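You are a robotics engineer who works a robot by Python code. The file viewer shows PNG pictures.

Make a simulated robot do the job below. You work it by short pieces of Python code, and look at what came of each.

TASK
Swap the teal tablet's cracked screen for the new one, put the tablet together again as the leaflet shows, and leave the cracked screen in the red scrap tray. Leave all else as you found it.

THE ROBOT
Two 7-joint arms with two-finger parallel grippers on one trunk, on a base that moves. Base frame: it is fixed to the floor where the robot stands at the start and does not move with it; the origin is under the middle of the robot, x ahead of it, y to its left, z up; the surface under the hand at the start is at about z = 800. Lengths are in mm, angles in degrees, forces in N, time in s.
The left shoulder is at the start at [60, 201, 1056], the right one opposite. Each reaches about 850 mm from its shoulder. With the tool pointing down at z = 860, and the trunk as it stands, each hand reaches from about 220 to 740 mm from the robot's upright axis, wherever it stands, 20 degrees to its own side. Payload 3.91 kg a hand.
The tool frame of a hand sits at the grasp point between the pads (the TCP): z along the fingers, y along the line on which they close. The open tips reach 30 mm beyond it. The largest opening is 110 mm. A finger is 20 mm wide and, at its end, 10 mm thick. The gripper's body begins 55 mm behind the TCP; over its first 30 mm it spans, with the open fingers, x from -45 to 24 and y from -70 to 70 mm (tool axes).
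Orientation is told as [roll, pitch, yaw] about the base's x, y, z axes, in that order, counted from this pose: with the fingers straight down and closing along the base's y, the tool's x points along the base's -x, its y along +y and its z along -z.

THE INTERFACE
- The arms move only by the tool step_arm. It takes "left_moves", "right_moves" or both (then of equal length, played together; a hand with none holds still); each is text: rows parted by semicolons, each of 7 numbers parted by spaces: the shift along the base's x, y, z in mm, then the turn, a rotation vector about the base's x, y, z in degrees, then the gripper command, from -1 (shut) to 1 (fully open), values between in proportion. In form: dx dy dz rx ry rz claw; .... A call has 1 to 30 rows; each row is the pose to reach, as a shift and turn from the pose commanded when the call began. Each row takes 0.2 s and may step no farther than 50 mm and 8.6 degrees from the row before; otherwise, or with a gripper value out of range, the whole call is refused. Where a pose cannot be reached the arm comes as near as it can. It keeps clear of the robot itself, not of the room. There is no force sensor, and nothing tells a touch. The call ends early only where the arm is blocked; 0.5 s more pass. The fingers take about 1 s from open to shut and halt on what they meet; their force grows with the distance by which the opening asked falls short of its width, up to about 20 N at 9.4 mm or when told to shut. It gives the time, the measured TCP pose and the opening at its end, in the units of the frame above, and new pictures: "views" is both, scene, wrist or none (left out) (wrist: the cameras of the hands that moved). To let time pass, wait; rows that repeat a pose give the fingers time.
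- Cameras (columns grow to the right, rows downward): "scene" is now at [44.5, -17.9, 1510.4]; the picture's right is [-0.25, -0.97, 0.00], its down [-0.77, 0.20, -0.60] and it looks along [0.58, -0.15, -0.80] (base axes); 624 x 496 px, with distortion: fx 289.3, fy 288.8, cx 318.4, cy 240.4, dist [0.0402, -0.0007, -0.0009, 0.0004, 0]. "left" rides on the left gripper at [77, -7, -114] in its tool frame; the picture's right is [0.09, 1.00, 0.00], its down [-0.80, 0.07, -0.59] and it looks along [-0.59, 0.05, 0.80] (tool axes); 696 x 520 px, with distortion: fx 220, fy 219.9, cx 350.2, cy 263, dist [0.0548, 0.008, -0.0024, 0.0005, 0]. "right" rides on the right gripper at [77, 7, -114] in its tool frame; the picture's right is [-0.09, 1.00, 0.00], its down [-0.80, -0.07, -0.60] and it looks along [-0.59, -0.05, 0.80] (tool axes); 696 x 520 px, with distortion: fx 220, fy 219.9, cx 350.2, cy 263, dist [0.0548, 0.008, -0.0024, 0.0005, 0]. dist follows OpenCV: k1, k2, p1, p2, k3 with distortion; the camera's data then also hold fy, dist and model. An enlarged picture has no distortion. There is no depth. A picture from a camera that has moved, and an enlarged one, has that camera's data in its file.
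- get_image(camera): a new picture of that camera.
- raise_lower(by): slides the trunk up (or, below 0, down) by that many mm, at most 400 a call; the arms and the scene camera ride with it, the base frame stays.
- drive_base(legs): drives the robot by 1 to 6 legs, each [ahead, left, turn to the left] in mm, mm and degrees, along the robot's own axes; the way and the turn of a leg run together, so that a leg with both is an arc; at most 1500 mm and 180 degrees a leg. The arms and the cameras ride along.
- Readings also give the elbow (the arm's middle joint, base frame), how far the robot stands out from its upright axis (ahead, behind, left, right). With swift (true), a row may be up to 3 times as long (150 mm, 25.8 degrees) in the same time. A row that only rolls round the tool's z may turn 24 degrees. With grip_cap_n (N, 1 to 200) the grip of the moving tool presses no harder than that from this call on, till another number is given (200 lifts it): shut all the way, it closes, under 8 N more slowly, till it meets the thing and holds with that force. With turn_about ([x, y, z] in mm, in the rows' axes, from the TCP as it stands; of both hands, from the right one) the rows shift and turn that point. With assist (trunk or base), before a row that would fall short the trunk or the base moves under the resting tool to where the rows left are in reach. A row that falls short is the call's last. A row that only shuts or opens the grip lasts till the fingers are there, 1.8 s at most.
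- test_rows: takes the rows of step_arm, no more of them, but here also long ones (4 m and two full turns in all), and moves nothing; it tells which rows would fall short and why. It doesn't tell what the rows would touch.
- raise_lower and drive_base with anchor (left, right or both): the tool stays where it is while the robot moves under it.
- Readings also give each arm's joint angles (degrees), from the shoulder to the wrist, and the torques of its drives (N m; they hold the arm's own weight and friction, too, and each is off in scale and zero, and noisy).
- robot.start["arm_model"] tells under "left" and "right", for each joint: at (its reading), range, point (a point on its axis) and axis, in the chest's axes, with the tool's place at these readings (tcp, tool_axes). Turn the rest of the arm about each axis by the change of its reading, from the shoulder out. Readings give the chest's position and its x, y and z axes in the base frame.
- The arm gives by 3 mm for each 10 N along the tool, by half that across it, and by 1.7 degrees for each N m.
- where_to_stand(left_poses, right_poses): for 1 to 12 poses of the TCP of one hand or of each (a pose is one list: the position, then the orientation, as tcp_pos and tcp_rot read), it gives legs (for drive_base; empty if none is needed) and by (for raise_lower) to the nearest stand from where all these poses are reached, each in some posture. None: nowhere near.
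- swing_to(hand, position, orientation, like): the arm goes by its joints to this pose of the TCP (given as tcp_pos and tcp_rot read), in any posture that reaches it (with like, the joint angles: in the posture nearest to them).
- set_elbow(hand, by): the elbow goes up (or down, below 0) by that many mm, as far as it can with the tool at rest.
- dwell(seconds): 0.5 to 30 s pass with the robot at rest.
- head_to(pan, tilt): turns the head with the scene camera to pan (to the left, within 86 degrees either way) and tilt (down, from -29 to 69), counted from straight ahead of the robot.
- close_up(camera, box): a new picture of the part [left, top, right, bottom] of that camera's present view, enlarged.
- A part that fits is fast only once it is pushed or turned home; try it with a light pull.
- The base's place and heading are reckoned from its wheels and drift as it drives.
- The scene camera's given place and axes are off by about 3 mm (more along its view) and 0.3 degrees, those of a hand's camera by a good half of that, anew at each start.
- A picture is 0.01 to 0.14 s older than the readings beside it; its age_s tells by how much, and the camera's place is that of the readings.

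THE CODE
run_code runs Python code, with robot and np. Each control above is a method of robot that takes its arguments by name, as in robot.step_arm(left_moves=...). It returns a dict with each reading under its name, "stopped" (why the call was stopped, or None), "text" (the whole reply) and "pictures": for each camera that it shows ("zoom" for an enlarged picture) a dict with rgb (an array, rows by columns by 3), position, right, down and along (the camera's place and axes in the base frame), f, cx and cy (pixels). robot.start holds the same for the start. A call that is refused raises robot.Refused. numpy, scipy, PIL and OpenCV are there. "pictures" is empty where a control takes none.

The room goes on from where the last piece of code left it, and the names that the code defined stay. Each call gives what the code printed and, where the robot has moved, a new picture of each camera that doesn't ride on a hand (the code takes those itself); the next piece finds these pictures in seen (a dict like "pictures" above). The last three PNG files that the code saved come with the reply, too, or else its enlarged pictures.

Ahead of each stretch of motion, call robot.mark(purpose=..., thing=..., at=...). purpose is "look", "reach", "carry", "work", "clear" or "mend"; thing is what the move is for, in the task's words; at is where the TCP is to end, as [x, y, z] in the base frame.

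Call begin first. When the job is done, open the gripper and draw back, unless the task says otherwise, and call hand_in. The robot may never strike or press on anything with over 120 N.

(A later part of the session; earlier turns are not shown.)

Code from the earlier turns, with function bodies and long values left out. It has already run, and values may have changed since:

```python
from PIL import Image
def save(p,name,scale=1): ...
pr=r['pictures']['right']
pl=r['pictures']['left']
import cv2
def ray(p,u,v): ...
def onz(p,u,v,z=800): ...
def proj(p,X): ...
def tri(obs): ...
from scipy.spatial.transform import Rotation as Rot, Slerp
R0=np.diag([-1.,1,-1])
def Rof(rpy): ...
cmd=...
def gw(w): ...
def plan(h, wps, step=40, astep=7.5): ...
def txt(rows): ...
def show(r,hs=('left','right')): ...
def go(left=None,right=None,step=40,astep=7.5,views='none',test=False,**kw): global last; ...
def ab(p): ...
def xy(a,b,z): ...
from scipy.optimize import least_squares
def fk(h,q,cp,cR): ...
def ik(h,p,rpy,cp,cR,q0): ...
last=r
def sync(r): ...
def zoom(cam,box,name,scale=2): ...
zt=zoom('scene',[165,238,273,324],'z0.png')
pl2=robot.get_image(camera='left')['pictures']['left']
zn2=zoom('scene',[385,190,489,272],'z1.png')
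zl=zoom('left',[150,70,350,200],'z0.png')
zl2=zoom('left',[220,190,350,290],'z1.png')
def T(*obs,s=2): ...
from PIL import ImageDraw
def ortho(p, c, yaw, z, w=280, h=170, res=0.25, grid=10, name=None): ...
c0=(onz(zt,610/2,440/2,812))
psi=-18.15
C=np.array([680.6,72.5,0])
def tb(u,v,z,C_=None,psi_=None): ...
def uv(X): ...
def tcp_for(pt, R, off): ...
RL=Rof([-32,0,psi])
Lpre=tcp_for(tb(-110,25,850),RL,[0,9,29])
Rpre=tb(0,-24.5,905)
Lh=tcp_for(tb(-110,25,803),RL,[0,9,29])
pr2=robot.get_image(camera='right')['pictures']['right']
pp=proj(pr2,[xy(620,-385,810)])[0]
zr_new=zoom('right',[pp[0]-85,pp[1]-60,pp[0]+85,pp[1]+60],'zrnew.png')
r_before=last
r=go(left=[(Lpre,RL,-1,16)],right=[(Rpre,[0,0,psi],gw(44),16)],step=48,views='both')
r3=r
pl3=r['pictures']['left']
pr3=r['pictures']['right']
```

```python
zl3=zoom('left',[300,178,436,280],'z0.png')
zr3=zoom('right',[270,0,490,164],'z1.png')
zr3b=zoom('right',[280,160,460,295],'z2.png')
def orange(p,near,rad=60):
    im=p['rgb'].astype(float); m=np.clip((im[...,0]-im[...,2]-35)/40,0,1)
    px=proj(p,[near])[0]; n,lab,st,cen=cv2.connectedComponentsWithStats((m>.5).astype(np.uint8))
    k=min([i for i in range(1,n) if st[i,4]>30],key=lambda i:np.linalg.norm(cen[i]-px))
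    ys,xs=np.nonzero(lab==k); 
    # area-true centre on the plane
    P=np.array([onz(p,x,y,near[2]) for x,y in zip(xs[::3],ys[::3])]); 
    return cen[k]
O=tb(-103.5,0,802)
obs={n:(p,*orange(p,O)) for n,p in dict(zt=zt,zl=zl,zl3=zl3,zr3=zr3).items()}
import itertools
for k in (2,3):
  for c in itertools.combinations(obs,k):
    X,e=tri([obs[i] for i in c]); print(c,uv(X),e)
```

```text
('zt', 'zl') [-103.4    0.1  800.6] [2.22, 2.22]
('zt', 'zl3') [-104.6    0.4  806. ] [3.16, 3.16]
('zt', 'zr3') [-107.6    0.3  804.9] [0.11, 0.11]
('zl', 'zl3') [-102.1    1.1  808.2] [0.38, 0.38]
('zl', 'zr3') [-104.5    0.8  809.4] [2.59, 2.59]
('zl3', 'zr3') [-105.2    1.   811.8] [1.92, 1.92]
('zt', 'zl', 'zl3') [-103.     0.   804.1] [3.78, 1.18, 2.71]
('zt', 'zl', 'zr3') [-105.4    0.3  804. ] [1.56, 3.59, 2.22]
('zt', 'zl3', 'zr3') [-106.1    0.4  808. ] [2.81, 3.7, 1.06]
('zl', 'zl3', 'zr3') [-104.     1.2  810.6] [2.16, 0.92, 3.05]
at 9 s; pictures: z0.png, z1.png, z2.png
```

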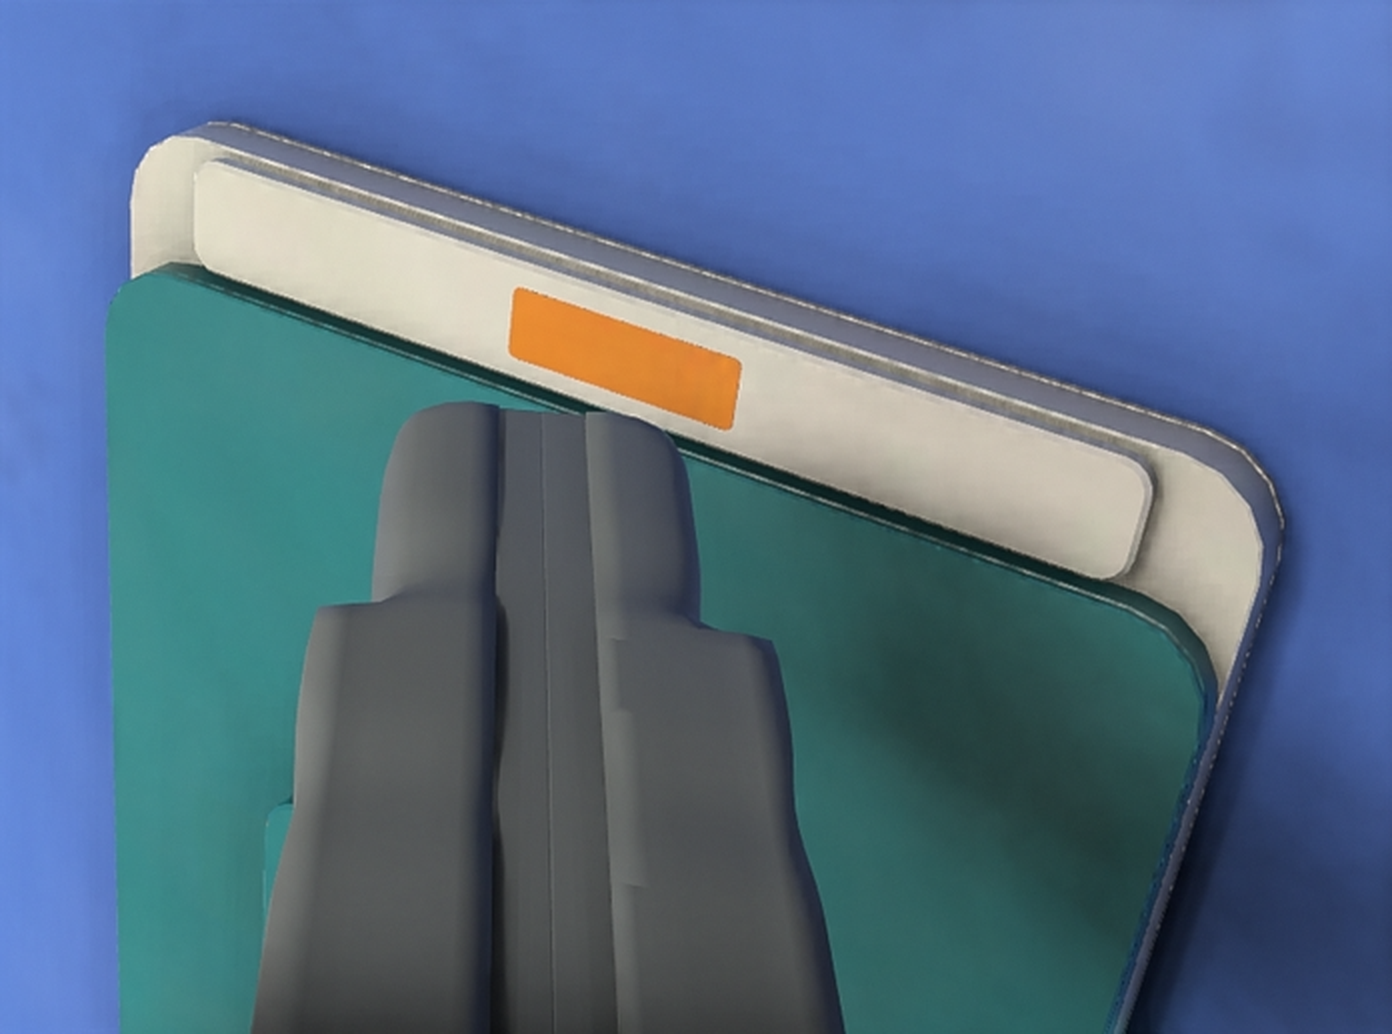

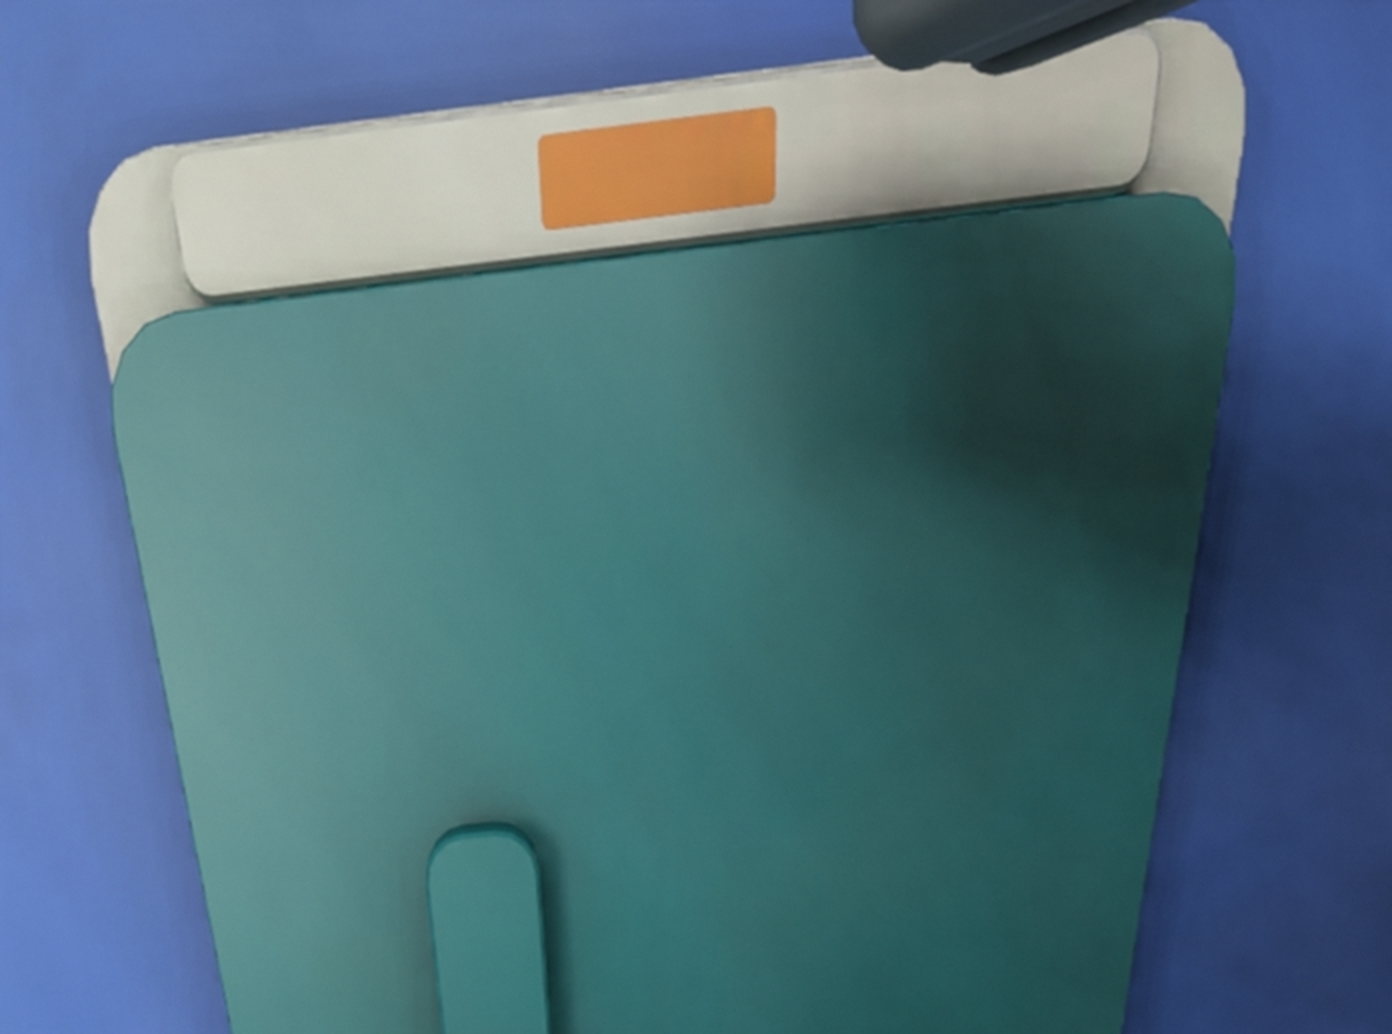

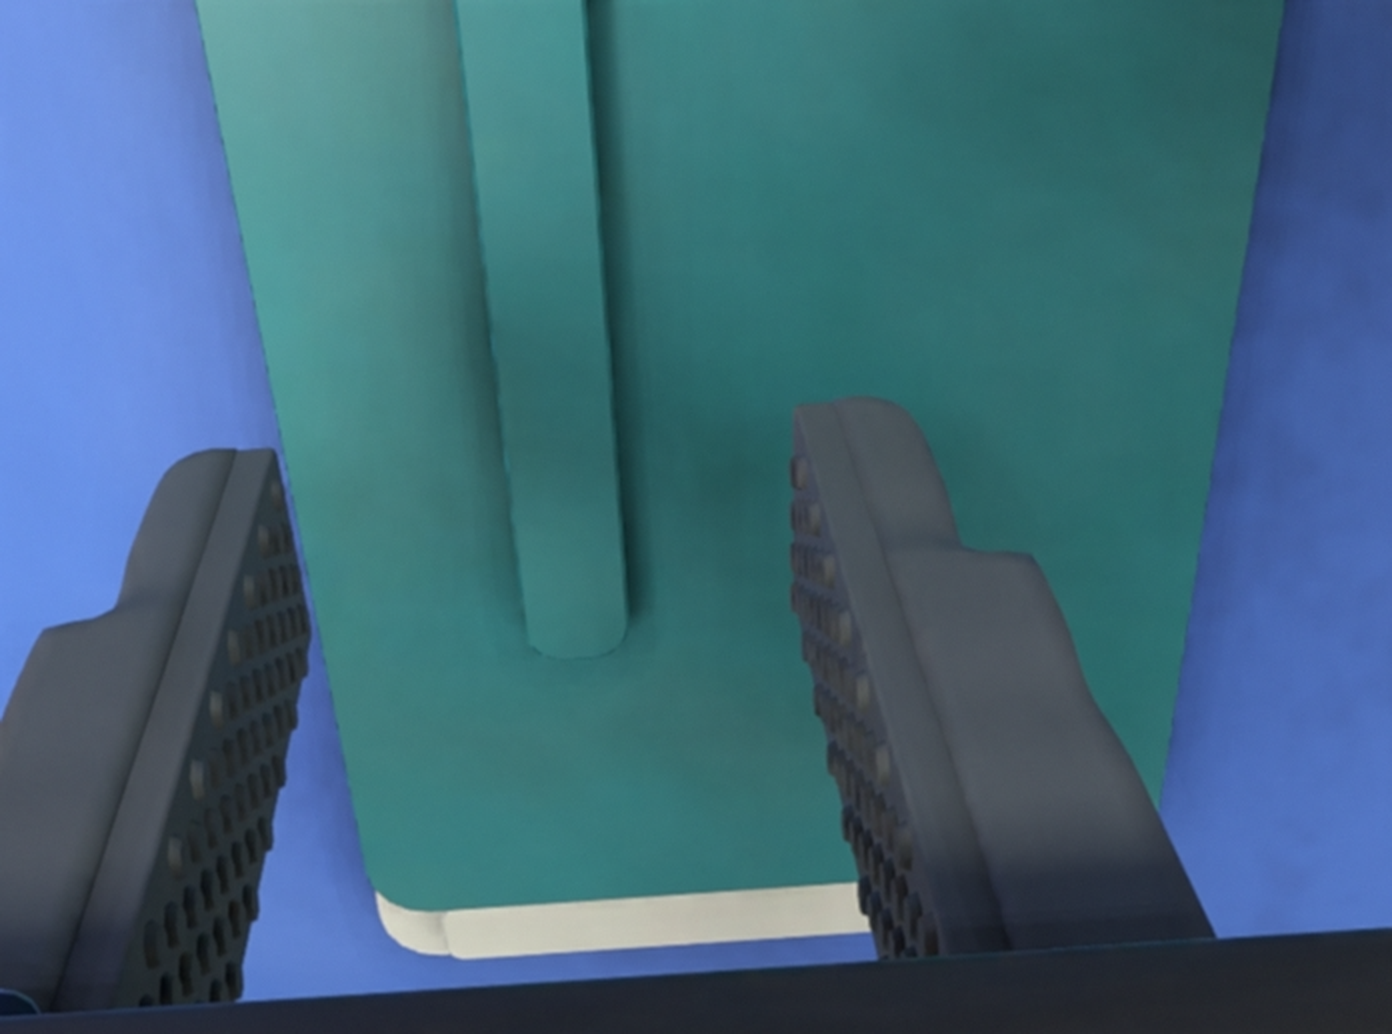

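```python
def toolT(r,h): return np.array(r[h+'_tcp_pos'],float), Rof(r[h+'_tcp_rot']).as_matrix()@R0
def tool_pt(p,r,h,u,v,z=30,s=2):
    t,R=toolT(r,h); o,d=ray(p,(u+.5)/s-.5,(v+.5)/s-.5); o=R.T@(o-t); d=R.T@d; return o+d*(z-o[2])/d[2]
np.set_printoptions(precision=2,suppress=True)
print('L',tool_pt(zl2,r_before,'left',558,232),tool_pt(zl2,r_before,'left',594,480),tool_pt(zl3,r3,'left',541,412))
print('R',tool_pt(zr3b,r3,'right',275,450),tool_pt(zr3b,r3,'right',312,635),tool_pt(zr3b,r3,'right',795,408),tool_pt(zr_new,r_before,'right',996,143))
for h,p in (('left',pl3),('right',pr3)):
    t,R=toolT(r3,h); print(h,R.T@(p['position']-t),R.T@p['along'],R.T@p['right'])
# screws on the gripper rail, seen by both cameras
zA=zoom('left',[190,260,310,340],'z0.png'); zB=zoom('left',[410,270,530,350],'z1.png')
zC=zoom('right',[165,270,285,350],'z2.png'); zD=zoom('right',[410,260,530,340],'z3.png')
W=Image.new('RGB',(1392,1034))
for i,z in enumerate((zA,zB,zC,zD)): W.paste(Image.fromarray(z['rgb']),(696*(i%2),517*(i//2)))
W.save('z0.png')
zs3=zoom('scene',[150,225,254,325],'z1.png')
```

```text
L [  7.63 -54.4   30.  ] [-11.55 -54.09  30.  ] [ 8.72  0.   30.  ]
R [  9.11 -24.31  30.  ] [-10.61 -24.25  30.  ] [ 9.11 22.86 30.  ] [-8.93 56.7  30.  ]
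left [  76.69   -7.82 -115.78] [-0.59  0.05  0.8 ] [ 0.09  1.   -0.  ]
right [  74.25    6.05 -113.18] [-0.59 -0.05  0.8 ] [-0.09  1.   -0.  ]
at 9 s; pictures: z3.png, z0.png, z1.png
```

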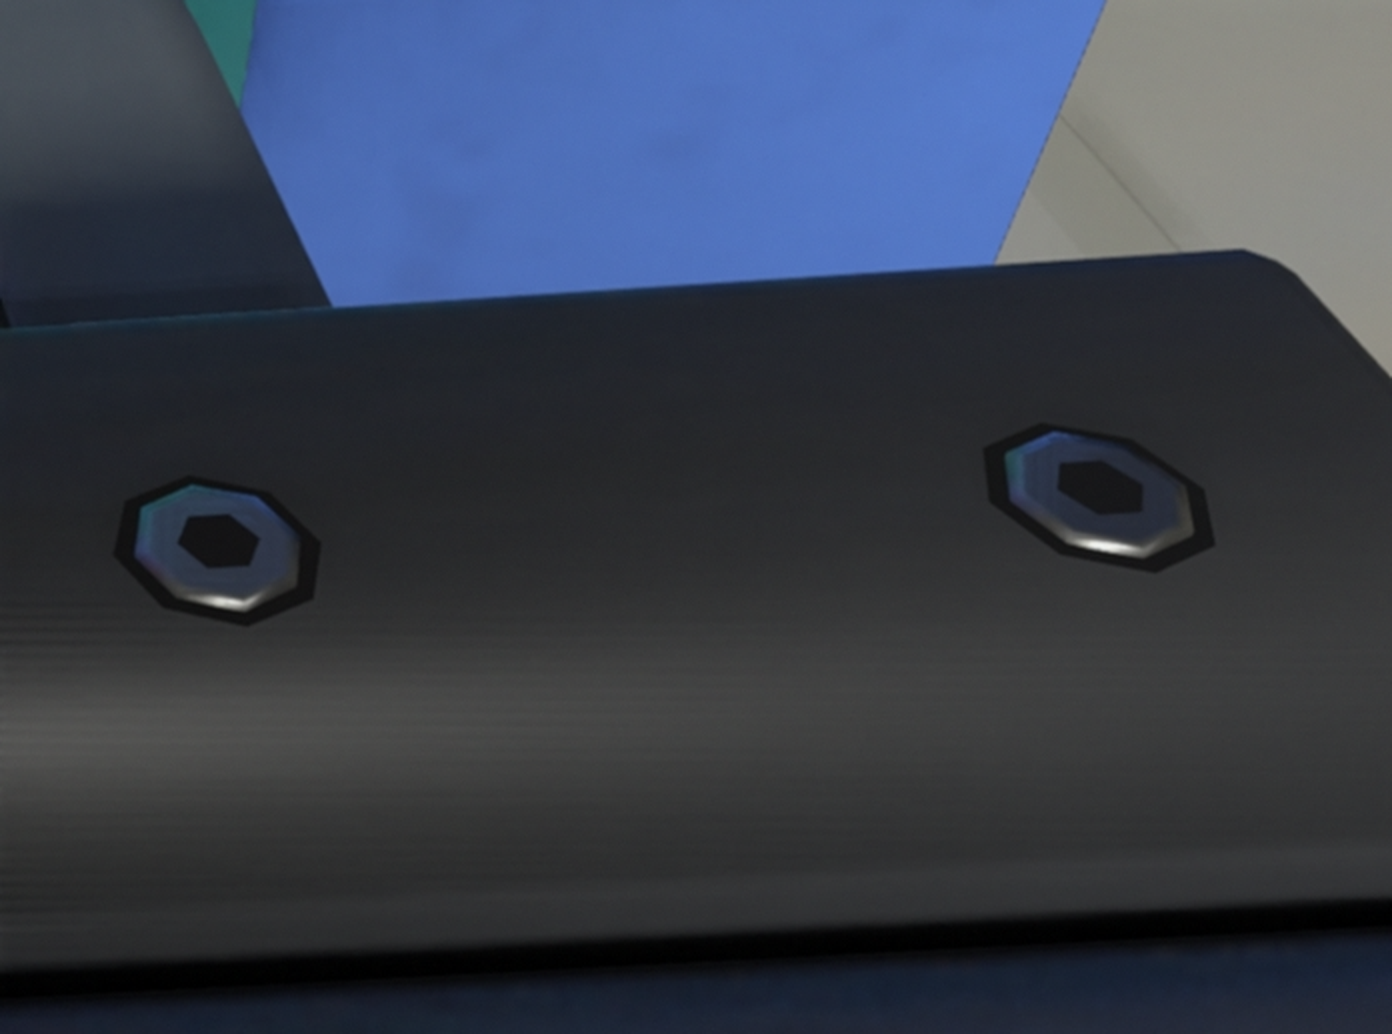

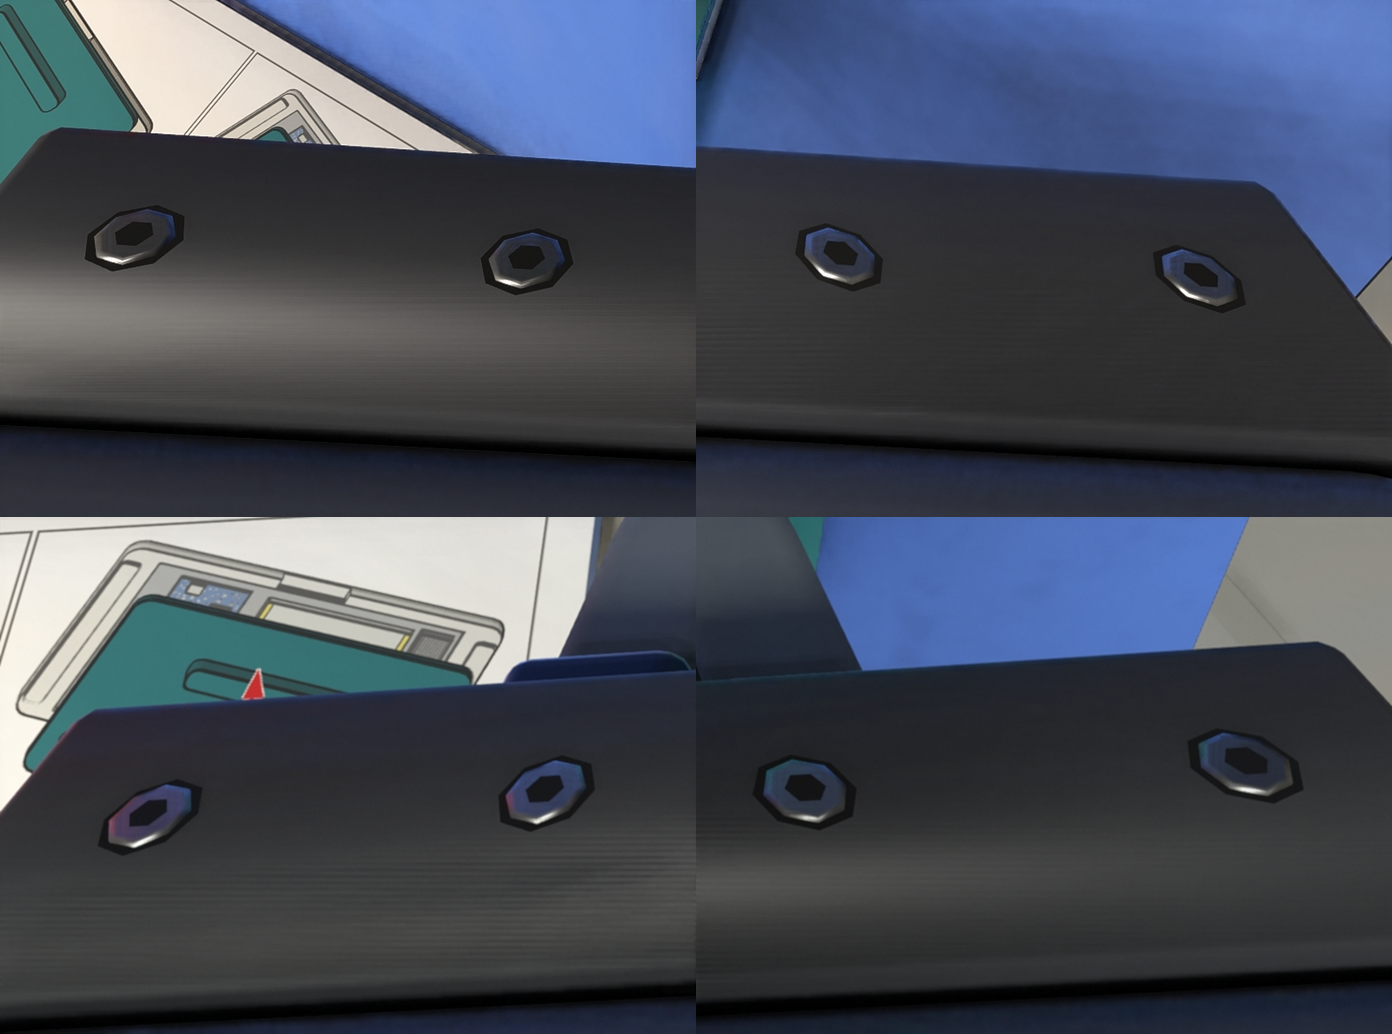

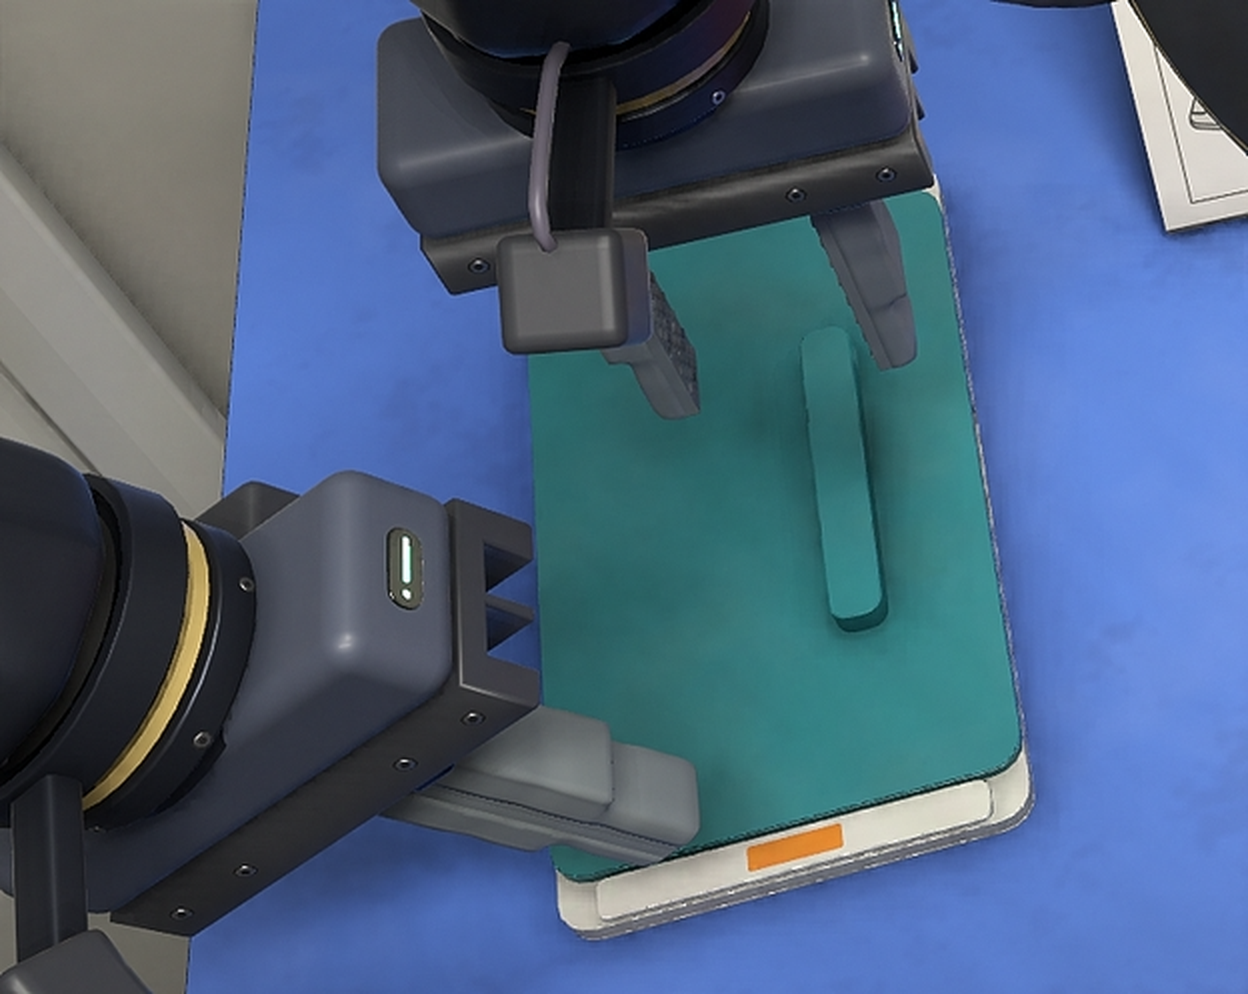

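```python
def camT(p):
    R=np.array([p['right'],p['down'],p['along']],float).T; u,_,vt=np.linalg.svd(R); return np.array(p['position'],float),u@vt
READS={'left':[(robot.start,pl),(r_before,pl2),(r3,pl3)],'right':[(robot.start,pr),(r_before,pr2),(r3,pr3)]}
for h in READS:
    for r_,p in READS[h]:
        t,R=toolT(r_,h); c,Rc=camT(p); print(h,R.T@(c-t),Rot.from_matrix(R.T@Rc).as_euler('xyz',degrees=True))
def px(u,v,s=2): return ((u+.5)/s-.5,(v+.5)/s-.5)
def quad(p,z=808,thr=55):
    # corners of the orange mark by fitting lines to its four sides
    im=p['rgb'].astype(np.float32); ch=im[...,0]-im[...,2]; cen=orange(p,tb(-103.5,0,z))
    inside=ch[int(cen[1]),int(cen[0])]
    up=cv2.resize(ch,None,fx=4,fy=4,interpolation=cv2.INTER_CUBIC)
    m=(up>(inside+12)/2).astype(np.uint8); cs,_=cv2.findContours(m,cv2.RETR_EXTERNAL,cv2.CHAIN_APPROX_NONE)
    c=[c for c in cs if cv2.pointPolygonTest(c,(cen[0]*4+1.5,cen[1]*4+1.5),False)>0][0][:,0,:]
    c=(c+.5)/4-.5; P=np.array([uv(onz(p,*q,z))[:2] for q in c[::2]]); 
    lo,hi=P.min(0),P.max(0); mid=(lo+hi)/2
    su=np.abs(P[:,1]-mid[1])<9; sv=np.abs(P[:,0]-mid[0])<2
    L=[np.polyfit(P[su&(s*(P[:,0]-mid[0])>0),1],P[su&(s*(P[:,0]-mid[0])>0),0],1) for s in (-1,1)]
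    V=[P[sv&(s*(P[:,1]-mid[1])>0),1].mean() for s in (-1,1)]
    return [proj(p,[tb(np.polyval(l,v),v,z)])[0] for l in L for v in V]
WOBS=[]  # (name,cam,pic,u,v,sigma_px)
for cam,p in (('scene',zt),('scene',zs3),('left',zl),('left',zl3),('right',zr3)):
    for i,q in enumerate(quad(p)): WOBS.append((f'or{i}',cam,p,*q,0.6))
for n,cam,p,u,v,s in [('ring','scene',zt,411,203,.6),('ring','left',zl2,821,669,.6),('ribN','scene',zt,695,568,1.5),('ribN','left',zl,560,702,2),('ribN','right',zr3,482,834,2),('ribF','scene',zt,658,230,1.5),('ribF','right',zr3b,580,658,2),
   ('ns_fr','scene',zn2,1064,511,1),('ns_fr','right',zr_new,242,486,1)]:
    WOBS.append((n,cam,p,*px(u,v),s))
TOBS=[] # (feature,hand,handpic,cam,pic,u,v,sigma,width)
for f,z,u,v in [('so-',zA,135,234),('si-',zA,526,257),('si+',zB,143,253),('so+',zB,504,273)]: TOBS.append((f,'left',z,'left',z,u,v,1.0,0))
for f,z,u,v in [('so-',zC,148,296),('si-',zC,545,272),('si+',zD,109,272),('so+',zD,549,243)]: TOBS.append((f,'right',z,'right',z,u,v,1.0,0))
for f,u,v in [('so+',479,266),('si-',795,194),('so-',885,175)]: TOBS.append((f,'right',pr3,'scene',zs3,*px(u,v),.7,0))
for f,u,v in [('so-',472,718),('si-',404,764),('si+',245,871),('so+',181,913)]: TOBS.append((f,'left',pl3,'scene',zs3,*px(u,v),.7,0))
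for f,u,v in [('tn+',700,412),('tn-',881,370)]: TOBS.append((f,'right',pr3,'scene',zs3,*px(u,v),1.5,44.3))
for f,h,z,u,v,w in [('tn-','left',zl2,558,232,109.9),('tf-','left',zl2,594,480,109.9),('tn+','right',zr3b,795,408,44.3),('tn-','right',zr3b,275,450,44.3),('tf-','right',zr3b,312,635,44.3),('tf+','right',zr_new,996,143,110),('tc','left',zl3,541,412,0)]:
    TOBS.append((f,h,z,h,z,*px(u,v),2,w))
CAMS=['scene','left','right']
def fixed(p,e):
    c,R=camT(p); q=dict(p); q['position']=c+R@e[:3]; R2=R@Rot.from_rotvec(e[3:],degrees=True).as_matrix(); q['right'],q['down'],q['along']=R2.T; return q
M0={}
for h in READS:
    t,R=toolT(READS[h][0][0],h); c,Rc=camT(READS[h][0][1]); M0[h]=(Rc.T@(t-c),Rc.T@R)
def toolfrom(p,h,m):
    c,Rc=camT(p); R=Rc@M0[h][1]; return c+Rc@M0[h][0]+R@m[:3], R@Rot.from_rotvec(m[3:],degrees=True).as_matrix()
def feat(f,w,g):
    s=1 if f[-1]=='+' else -1
    if f[0]=='s': return np.array([g[0],s*(g[2] if f[1]=='i' else g[3]),g[1]])
    if f=='tc': return np.array([g[4],0,30])
    return np.array([g[4]*(1 if f[1]=='n' else -1),s*(w/2+g[5]),30])
def calibrate(verbose=True):
    global E,M,G,WP
    names=sorted({o[0] for o in WOBS}); X0=np.array([tri([(o[2],o[3],o[4]) for o in WOBS if o[0]==n])[0] for n in names])
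    def un(x): return {c:x[6*i:6*i+6] for i,c in enumerate(CAMS)},{h:x[18+6*i:24+6*i] for i,h in enumerate(('left','right'))},x[30:36],dict(zip(names,x[36:].reshape(-1,3)))
    def f(x):
        E,M,g,W=un(x); r=[]
        for n,c,p,u,v,s in WOBS:
            r+=list((proj(fixed(p,E[c]),[W[n]])[0]-[u,v])/np.hypot(s,0.25*p['f']/np.linalg.norm(W[n]-p['position'])))
        for ft,h,hp,c,p,u,v,s,w in TOBS:
            t,R=toolfrom(hp,h,M[h]); r+=list((proj(fixed(p,E[c]),[t+R@feat(ft,w,g)])[0]-[u,v])/s)
        for h in READS:
            for r_,p in READS[h]:
                t,R=toolfrom(p,h,M[h]); t2,R2=toolT(r_,h); r+=list((t-t2)/1.0)+list(Rot.from_matrix(R.T@R2).as_rotvec(degrees=True)/.15)
        r+=list(E['scene']/[3,3,5,.3,.3,.3])+list(E['left']/[1.7,1.7,2.5,.18,.18,.18])+list(E['right']/[1.7,1.7,2.5,.18,.18,.18])+[(g[4]-9.5)/.7,(g[5]-.3)/.5]
        return np.array(r)
    s=least_squares(f,np.r_[np.zeros(30),24,-62,28,50,9.5,.3,X0.ravel()]); E,M,G,WP=un(s.x)
    if verbose:
        print('cost',2*s.cost,len(s.fun),len(s.x)); print(E,M,G); sd=np.sqrt(np.diag(np.linalg.inv(s.jac.T@s.jac)))[36:].reshape(-1,3)
        for n,d in zip(names,sd): print(n,uv(WP[n]),d)
        print(np.round(s.fun[:2*len(WOBS)+2*len(TOBS)],1))
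calibrate()
```

```text
left [  76.81   -5.97 -113.33] [-36.33   0.02  85.02]
left [  75.81   -6.01 -115.17] [-36.52   0.03  84.93]
left [  76.69   -7.82 -115.78] [-36.4    0.03  84.89]
right [  75.91    4.97 -113.  ] [-36.43  -0.08  95.  ]
right [  75.77    6.65 -113.09] [-36.48  -0.02  95.08]
right [  74.25    6.05 -113.18] [-36.42   0.07  94.93]
cost 37.05695424818717 162 60
{'scene': array([-2.11, -1.64,  1.35,  0.23, -0.07,  0.01]), 'left': array([-0.64, -0.2 , -2.36,  0.12, -0.1 ,  0.07]), 'right': array([1.15, 0.57, 2.66, 0.08, 0.09, 0.02])} {'left': array([0.87, 0.58, 1.25, 0.05, 0.12, 0.05]), 'right': array([ 0.38, -0.79, -0.22,  0.08, -0.02,  0.02])} [ 23.82 -65.43  25.18  45.88   9.62   1.16]
ns_fr [ -75.82 -758.15  823.76] [2.51 3.13 4.85]
or0 [-107.88  -11.19  810.99] [0.5  0.43 0.76]
or1 [-107.85   12.66  810.98] [0.5  0.43 0.77]
or2 [-100.99  -11.18  810.97] [0.5  0.43 0.77]
or3 [-101.02   12.66  810.93] [0.5  0.43 0.78]
ribF [ 48.88 -23.48 820.16] [2.87 0.98 4.35]
ribN [-47.74 -22.93 820.17] [0.65 0.6  1.46]
ring [ 81.08  36.65 812.33] [1.2  0.65 1.7 ]
[ 0.4 -0.2  0.2 -0.2  0.4 -0.6  0.3 -0.3 -0.2 -0.1 -0.3  0.  -0.2 -0.1
 -0.2 -0.4 -0.5 -0.3 -0.1 -0.2 -0.4 -0.2  0.  -0.1  0.5  0.3  0.2  0.
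  0.6  0.   0.3 -0.2  0.2  0.1 -0.   0.1  0.2 -0.  -0.1 -0.1  0.1  0.6
 -0.1  0.5  0.1 -0.2  0.2  0.3 -0.1 -0.4 -0.1  0.6 -0.2  0.4  0.   0.1
  0.   0.1 -0.5 -0.2  0.4  0.2  0.4 -0.8 -0.6  0.6  0.4  0.3 -0.3  0.2
 -0.4 -1.3  0.3  0.9 -0.2 -0.2  0.1  0.5  0.2 -0.3 -0.1  0.3  0.  -0.1
 -0.4 -0.1 -0.2  0.4 -0.1  0.5  0.3  0.1  1.2  0.4  0.2  0.2  0.5 -0.4
 -0.2 -0.3 -0.4 -0.5 -0.5  0.2 -0.2  0.2]
at 9 s; pictures: none, as the robot has not moved
```

```python
def F(p,cam): return fixed(p,E[cam])
def true_tool(h,p=None):
    p=p if p is not None else robot.get_image(camera=h)['pictures'][h]
    t,R=toolfrom(p,h,M[h]); return t,Rot.from_matrix(R@R0)
for h,p in (('left',pl3),('right',pr3)):
    t,R=true_tool(h,p); print(h,t,R.as_euler('xyz',degrees=True),'minus cmd',t-cmd[h]['p'],(R*cmd[h]['R'].inv()).as_rotvec(degrees=True))
C=tb(-0.3,0.75,0)
ortho(F(zt,'scene'),C,psi,812.3,name='z0.png')
a=ortho(F(zr3,'right'),C,psi,812.3); b=ortho(F(zr3b,'right'),C,psi,812.3)
Image.fromarray(np.where(a.sum(2,keepdims=True)>0,a,b)).save('z1.png')
def edge(p,z,u0,v0,u1,v1,ch,n=8,wid=3,sign=1,fr=None):
    # position of the strongest edge along the segment, in the tablet frame
    fr=fr or tb
    L=np.hypot(u1-u0,v1-v0); ts=np.arange(0,L,0.05); d=np.array([u1-u0,v1-v0])/L; nn=np.array([-d[1],d[0]])
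    im=p['rgb'].astype(np.float32)@np.array(ch,np.float32); acc=0
    for k in np.linspace(-wid,wid,n):
        P=np.array([fr(*(np.array([u0,v0])+d*t+nn*k),z) for t in ts]); q=proj(p,P).astype(np.float32)
        acc=acc+cv2.remap(im,q[None,:,0],q[None,:,1],cv2.INTER_CUBIC)[0]
    from scipy.ndimage import gaussian_filter1d
    g=gaussian_filter1d(acc,4,order=1)*sign; i=np.argmax(g[8:-8])+8; return np.array([u0,v0])+d*ts[i]
zs=F(zt,'scene')
for u in (-80,-40,40,80): print('scene',u,edge(zs,812.3,u,55,u,66,[0,-1,1]))
for u,p in ((-80,zr3),(-50,zr3),(0,zr3b),(40,zr3b),(80,zr3b)): print('right',u,edge(F(p,'right'),812.3,u,55,u,66,[0,-1,1]),edge(F(p,'right'),812.3,u,-55,u,-66,[0,-1,1]))
```

```text
left [585.72 139.18 881.66] [-32.04  -0.02 -17.97] minus cmd [-0.55  1.31  2.3 ] [-0.04 -0.    0.18]
right [673.03  49.93 904.89] [ -0.03   0.08 -18.35] minus cmd [ 0.07  0.71 -0.11] [-0.01  0.08 -0.2 ]
scene -80 [-80.   60.2]
scene -40 [-40.   60.2]
scene 40 [40.  60.1]
scene 80 [80. 60.]
right -80 [-80.    60.15] [-80.  -60.2]
right -50 [-50.   60.1] [-50.  -60.2]
right 0 [ 0. 60.] [  0.  -60.2]
right 40 [40.   59.85] [ 40.  -60.2]
right 80 [80.   59.75] [ 80.   -60.25]
at 9 s; pictures: z0.png, z1.png
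```

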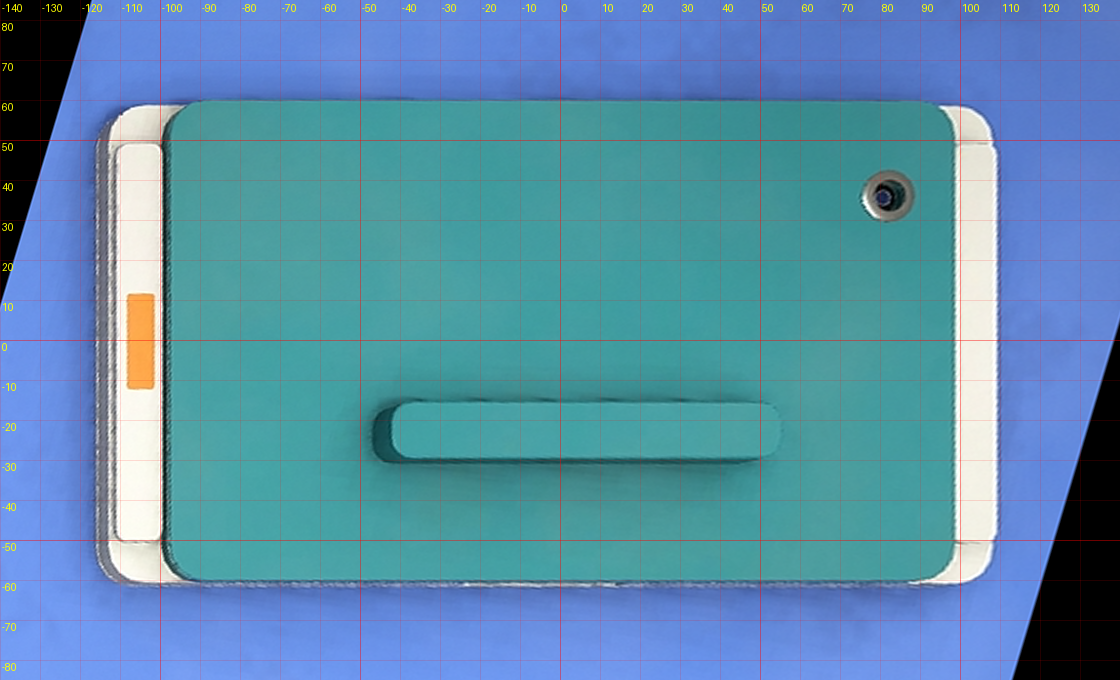

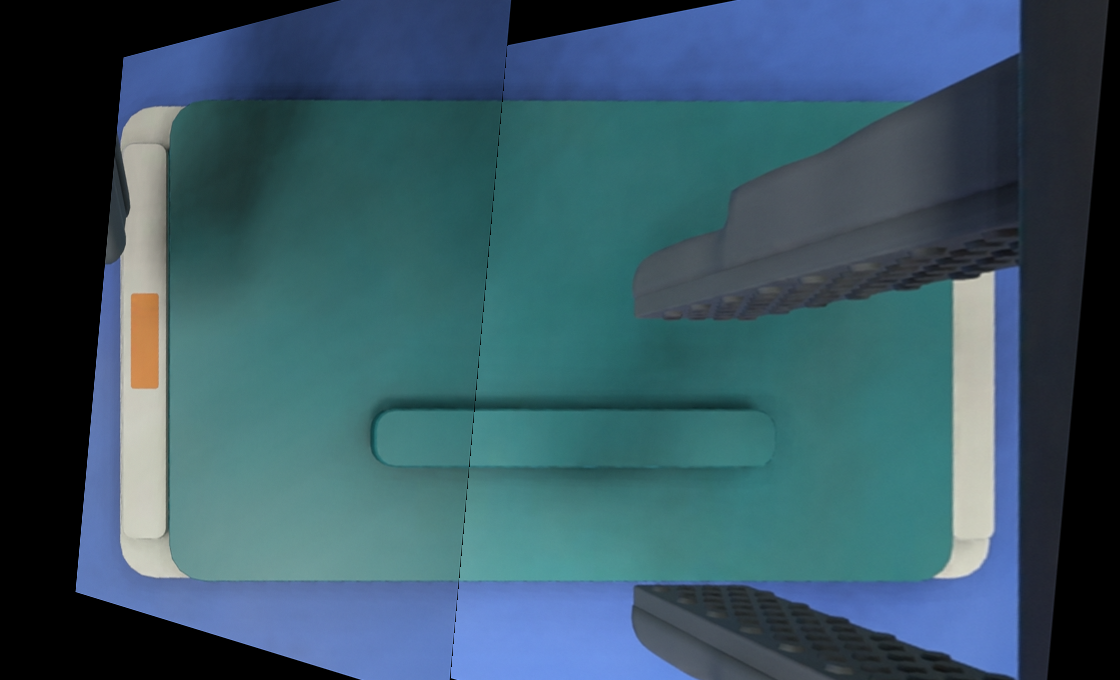

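```python
psi=-18.2
for h,p in (('left',pl3),('right',pr3)): cmd[h]['p'],cmd[h]['R']=true_tool(h,p)
def state(hs=('left','right')):
    for h in hs:
        p=robot.get_image(camera=h)['pictures'][h]; READS[h].append((last,p)); t,R=true_tool(h,p)
        d=t-cmd[h]['p']; d=uv(C+d)
        print(h,'uvz',uv(t),'rpy',R.as_euler('xyz',degrees=True),'dev',d,(R*cmd[h]['R'].inv()).as_rotvec(degrees=True),'w',last[h+'_width'])
RL=Rof([-36,0,psi])
def Lhold(z,u=-110.5,v=30): return tcp_for(tb(u,v,z),RL,[0,9,29])
Rg=tb(-8,-24,843.6)
robot.mark(purpose='reach',thing="teal tablet's back cover",at=Rg.tolist())
r=go(left=[(Lhold(820),RL,-1,2),(Lhold(813),None,None,2),(Lhold(810),None,None,2)],right=[(tb(-8,-24,880),[0,0,psi],gw(36),2),(tb(-8,-24,852),None,gw(30),2),(Rg,None,None,2)])
state()
zs4=zoom('scene',[150,225,254,325],'z1.png'); zr4=zoom('right',[250,130,450,290],'z0.png'); zl4=zoom('left',[300,178,436,280],'z2.png')
```

```text
left [588.5 146.4 838. ] [-36.    0.2 -18.1] w 0.0 cmd [588.   145.59 838.75] elb [510.9, 394.2, 1263.8] 
  j [32.2, 39.1, 15.4, 114.2, 10.7, 32.4, -27.0] tq [-3.66, -11.21, 4.21, -2.55, 0.28, -0.1, 0.11]
right [664.2  51.1 842.9] [  0.   -0.4 -18. ] w 30.1 cmd [665.45  53.01 843.6 ] elb [420.5, -37.8, 1224.7] 
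  j [-40.5, 72.2, -10.5, 64.6, -7.6, 55.3, 38.7] tq [-6.45, -17.83, 0.44, -4.37, 0.01, 0.13, -0.02]
t 10.9 stopped None
left uvz [-111.19   39.51  839.  ] rpy [-36.15   0.19 -18.07] dev [-0.69 -0.26  0.24] [-0.09  0.23  0.13] w 0.0
right uvz [ -7.14 -24.88 844.95] rpy [ -0.06  -0.34 -17.97] dev [ 0.86 -0.88  1.35] [-0.16 -0.3   0.23] w 30.1
at 11 s; pictures: scene, z1.png, z0.png, z2.png
```

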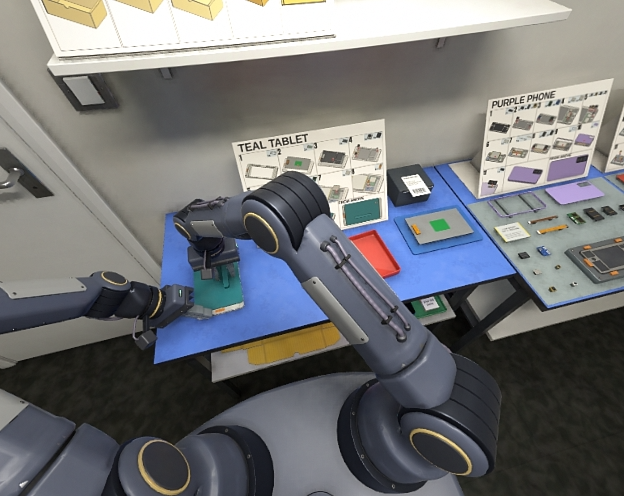

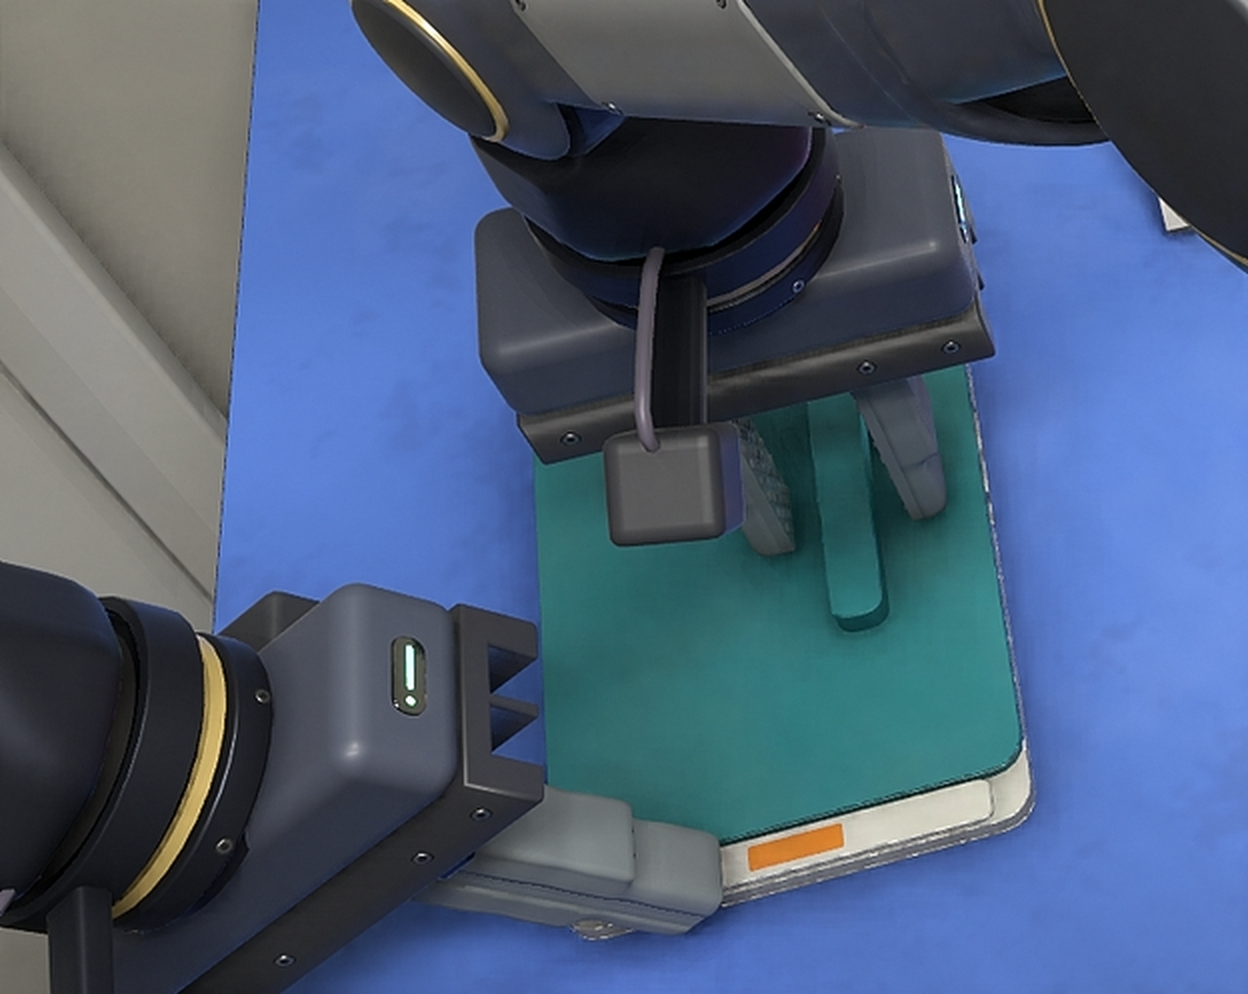

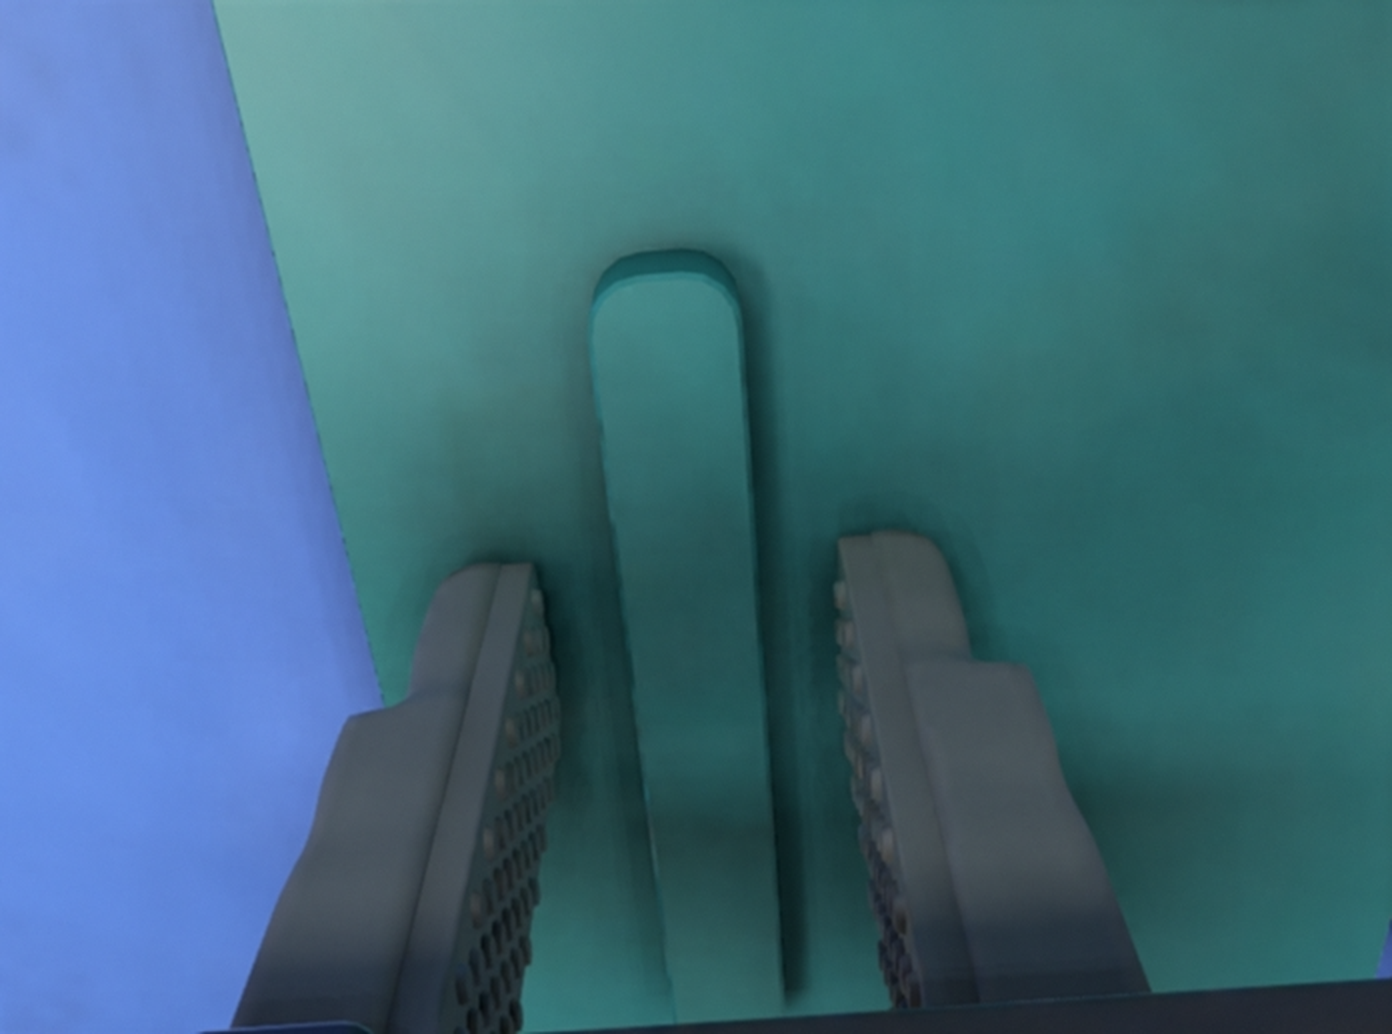

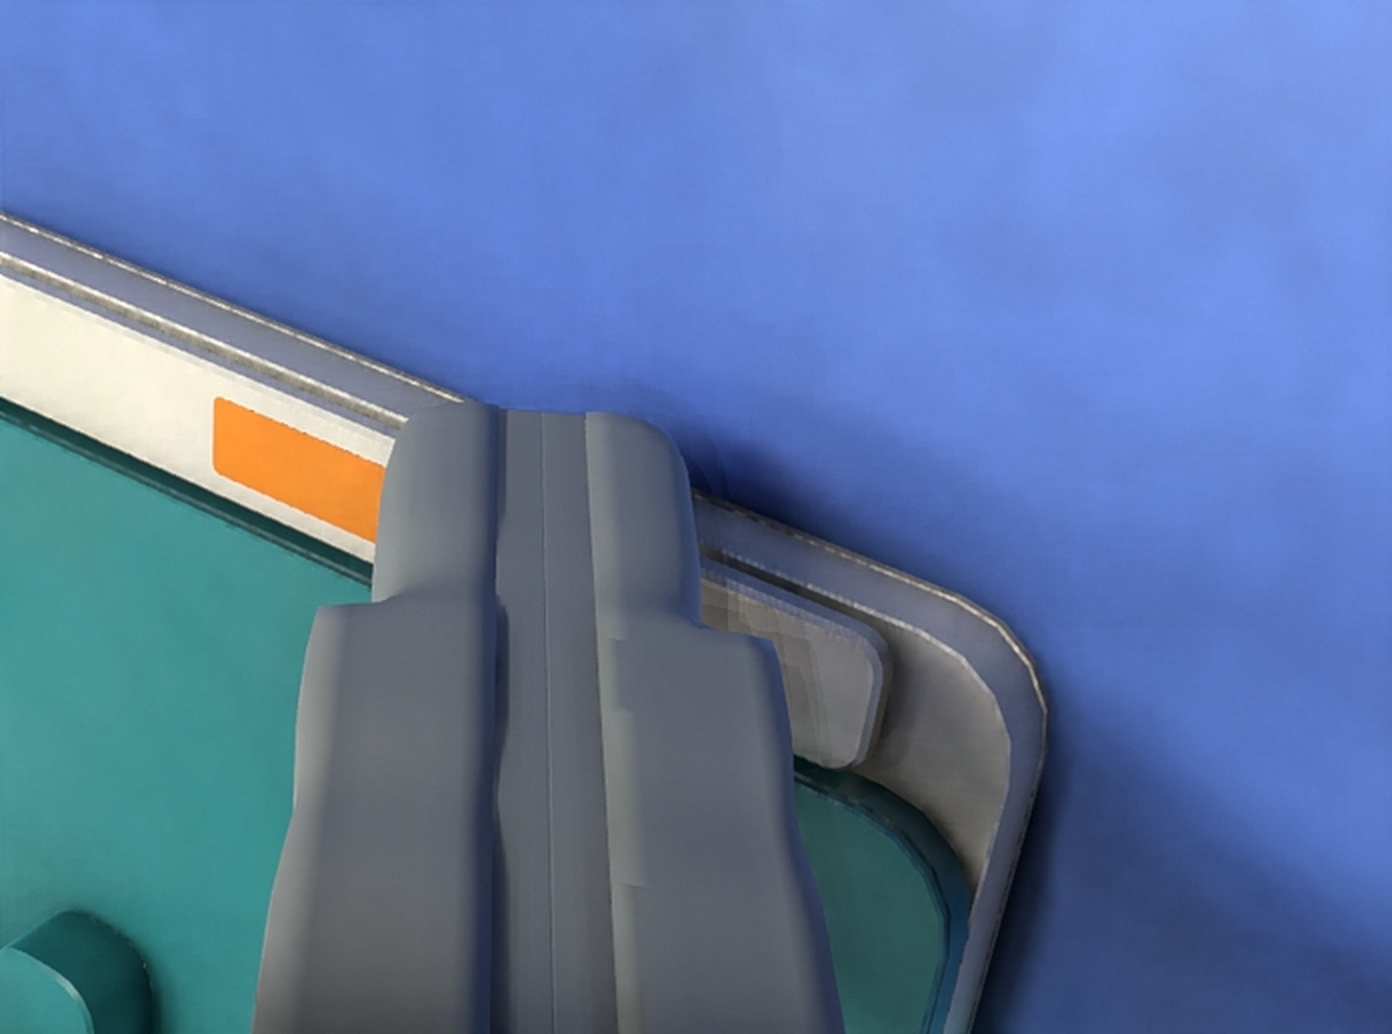

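```python
def rel(h,du=0,dv=0,dz=0): return cmd[h]['p']+tb(du,dv,dz)-tb(0,0,0)
robot.mark(purpose='work',thing="teal tablet's back cover",at=rel('right',0,.8,-1.6).tolist())
r=go(left=[(rel('left',.5,0,-4.5),None,None,2)],right=[(rel('right',0,.8,-1.6),None,gw(22),2),(None,None,-1,1),(None,None,None,2)])
state()
zs5=zoom('scene',[150,225,254,325],'z1.png'); zr5=zoom('right',[220,40,480,290],'z0.png')
cover_grip=true_tool('right'); cover_cmd=dict(cmd['right'])
```

```text
left [589.4 145.6 837.9] [-36.3   0.  -18.1] w 0.0 cmd [588.47 145.44 834.25] elb [511.1, 393.8, 1260.5] 
  j [32.6, 39.5, 15.6, 114.0, 10.7, 32.4, -27.5] tq [-2.27, -9.9, 2.43, -2.13, -0.37, -0.87, 0.11]
right [665.   51.9 841. ] [ -0.1  -0.3 -18. ] w 12.9 cmd [665.7   53.77 842.  ] elb [420.4, -38.6, 1223.6] 
  j [-40.4, 72.7, -10.5, 64.0, -7.6, 55.6, 38.8] tq [-7.55, -17.44, 0.74, -4.48, 0.1, -0.02, 0.06]
t 12.2 stopped None
left uvz [-111.32   39.47  837.21] rpy [-36.3   -0.08 -18.2 ] dev [-1.32 -0.29  2.96] [-0.3   0.02  0.  ] w 0.0
right uvz [ -8.07 -23.58 842.45] rpy [ -0.09  -0.27 -18.01] dev [-0.07 -0.38  0.45] [-0.16 -0.23  0.19] w 12.9
at 12 s; pictures: scene, z1.png, z0.png
```

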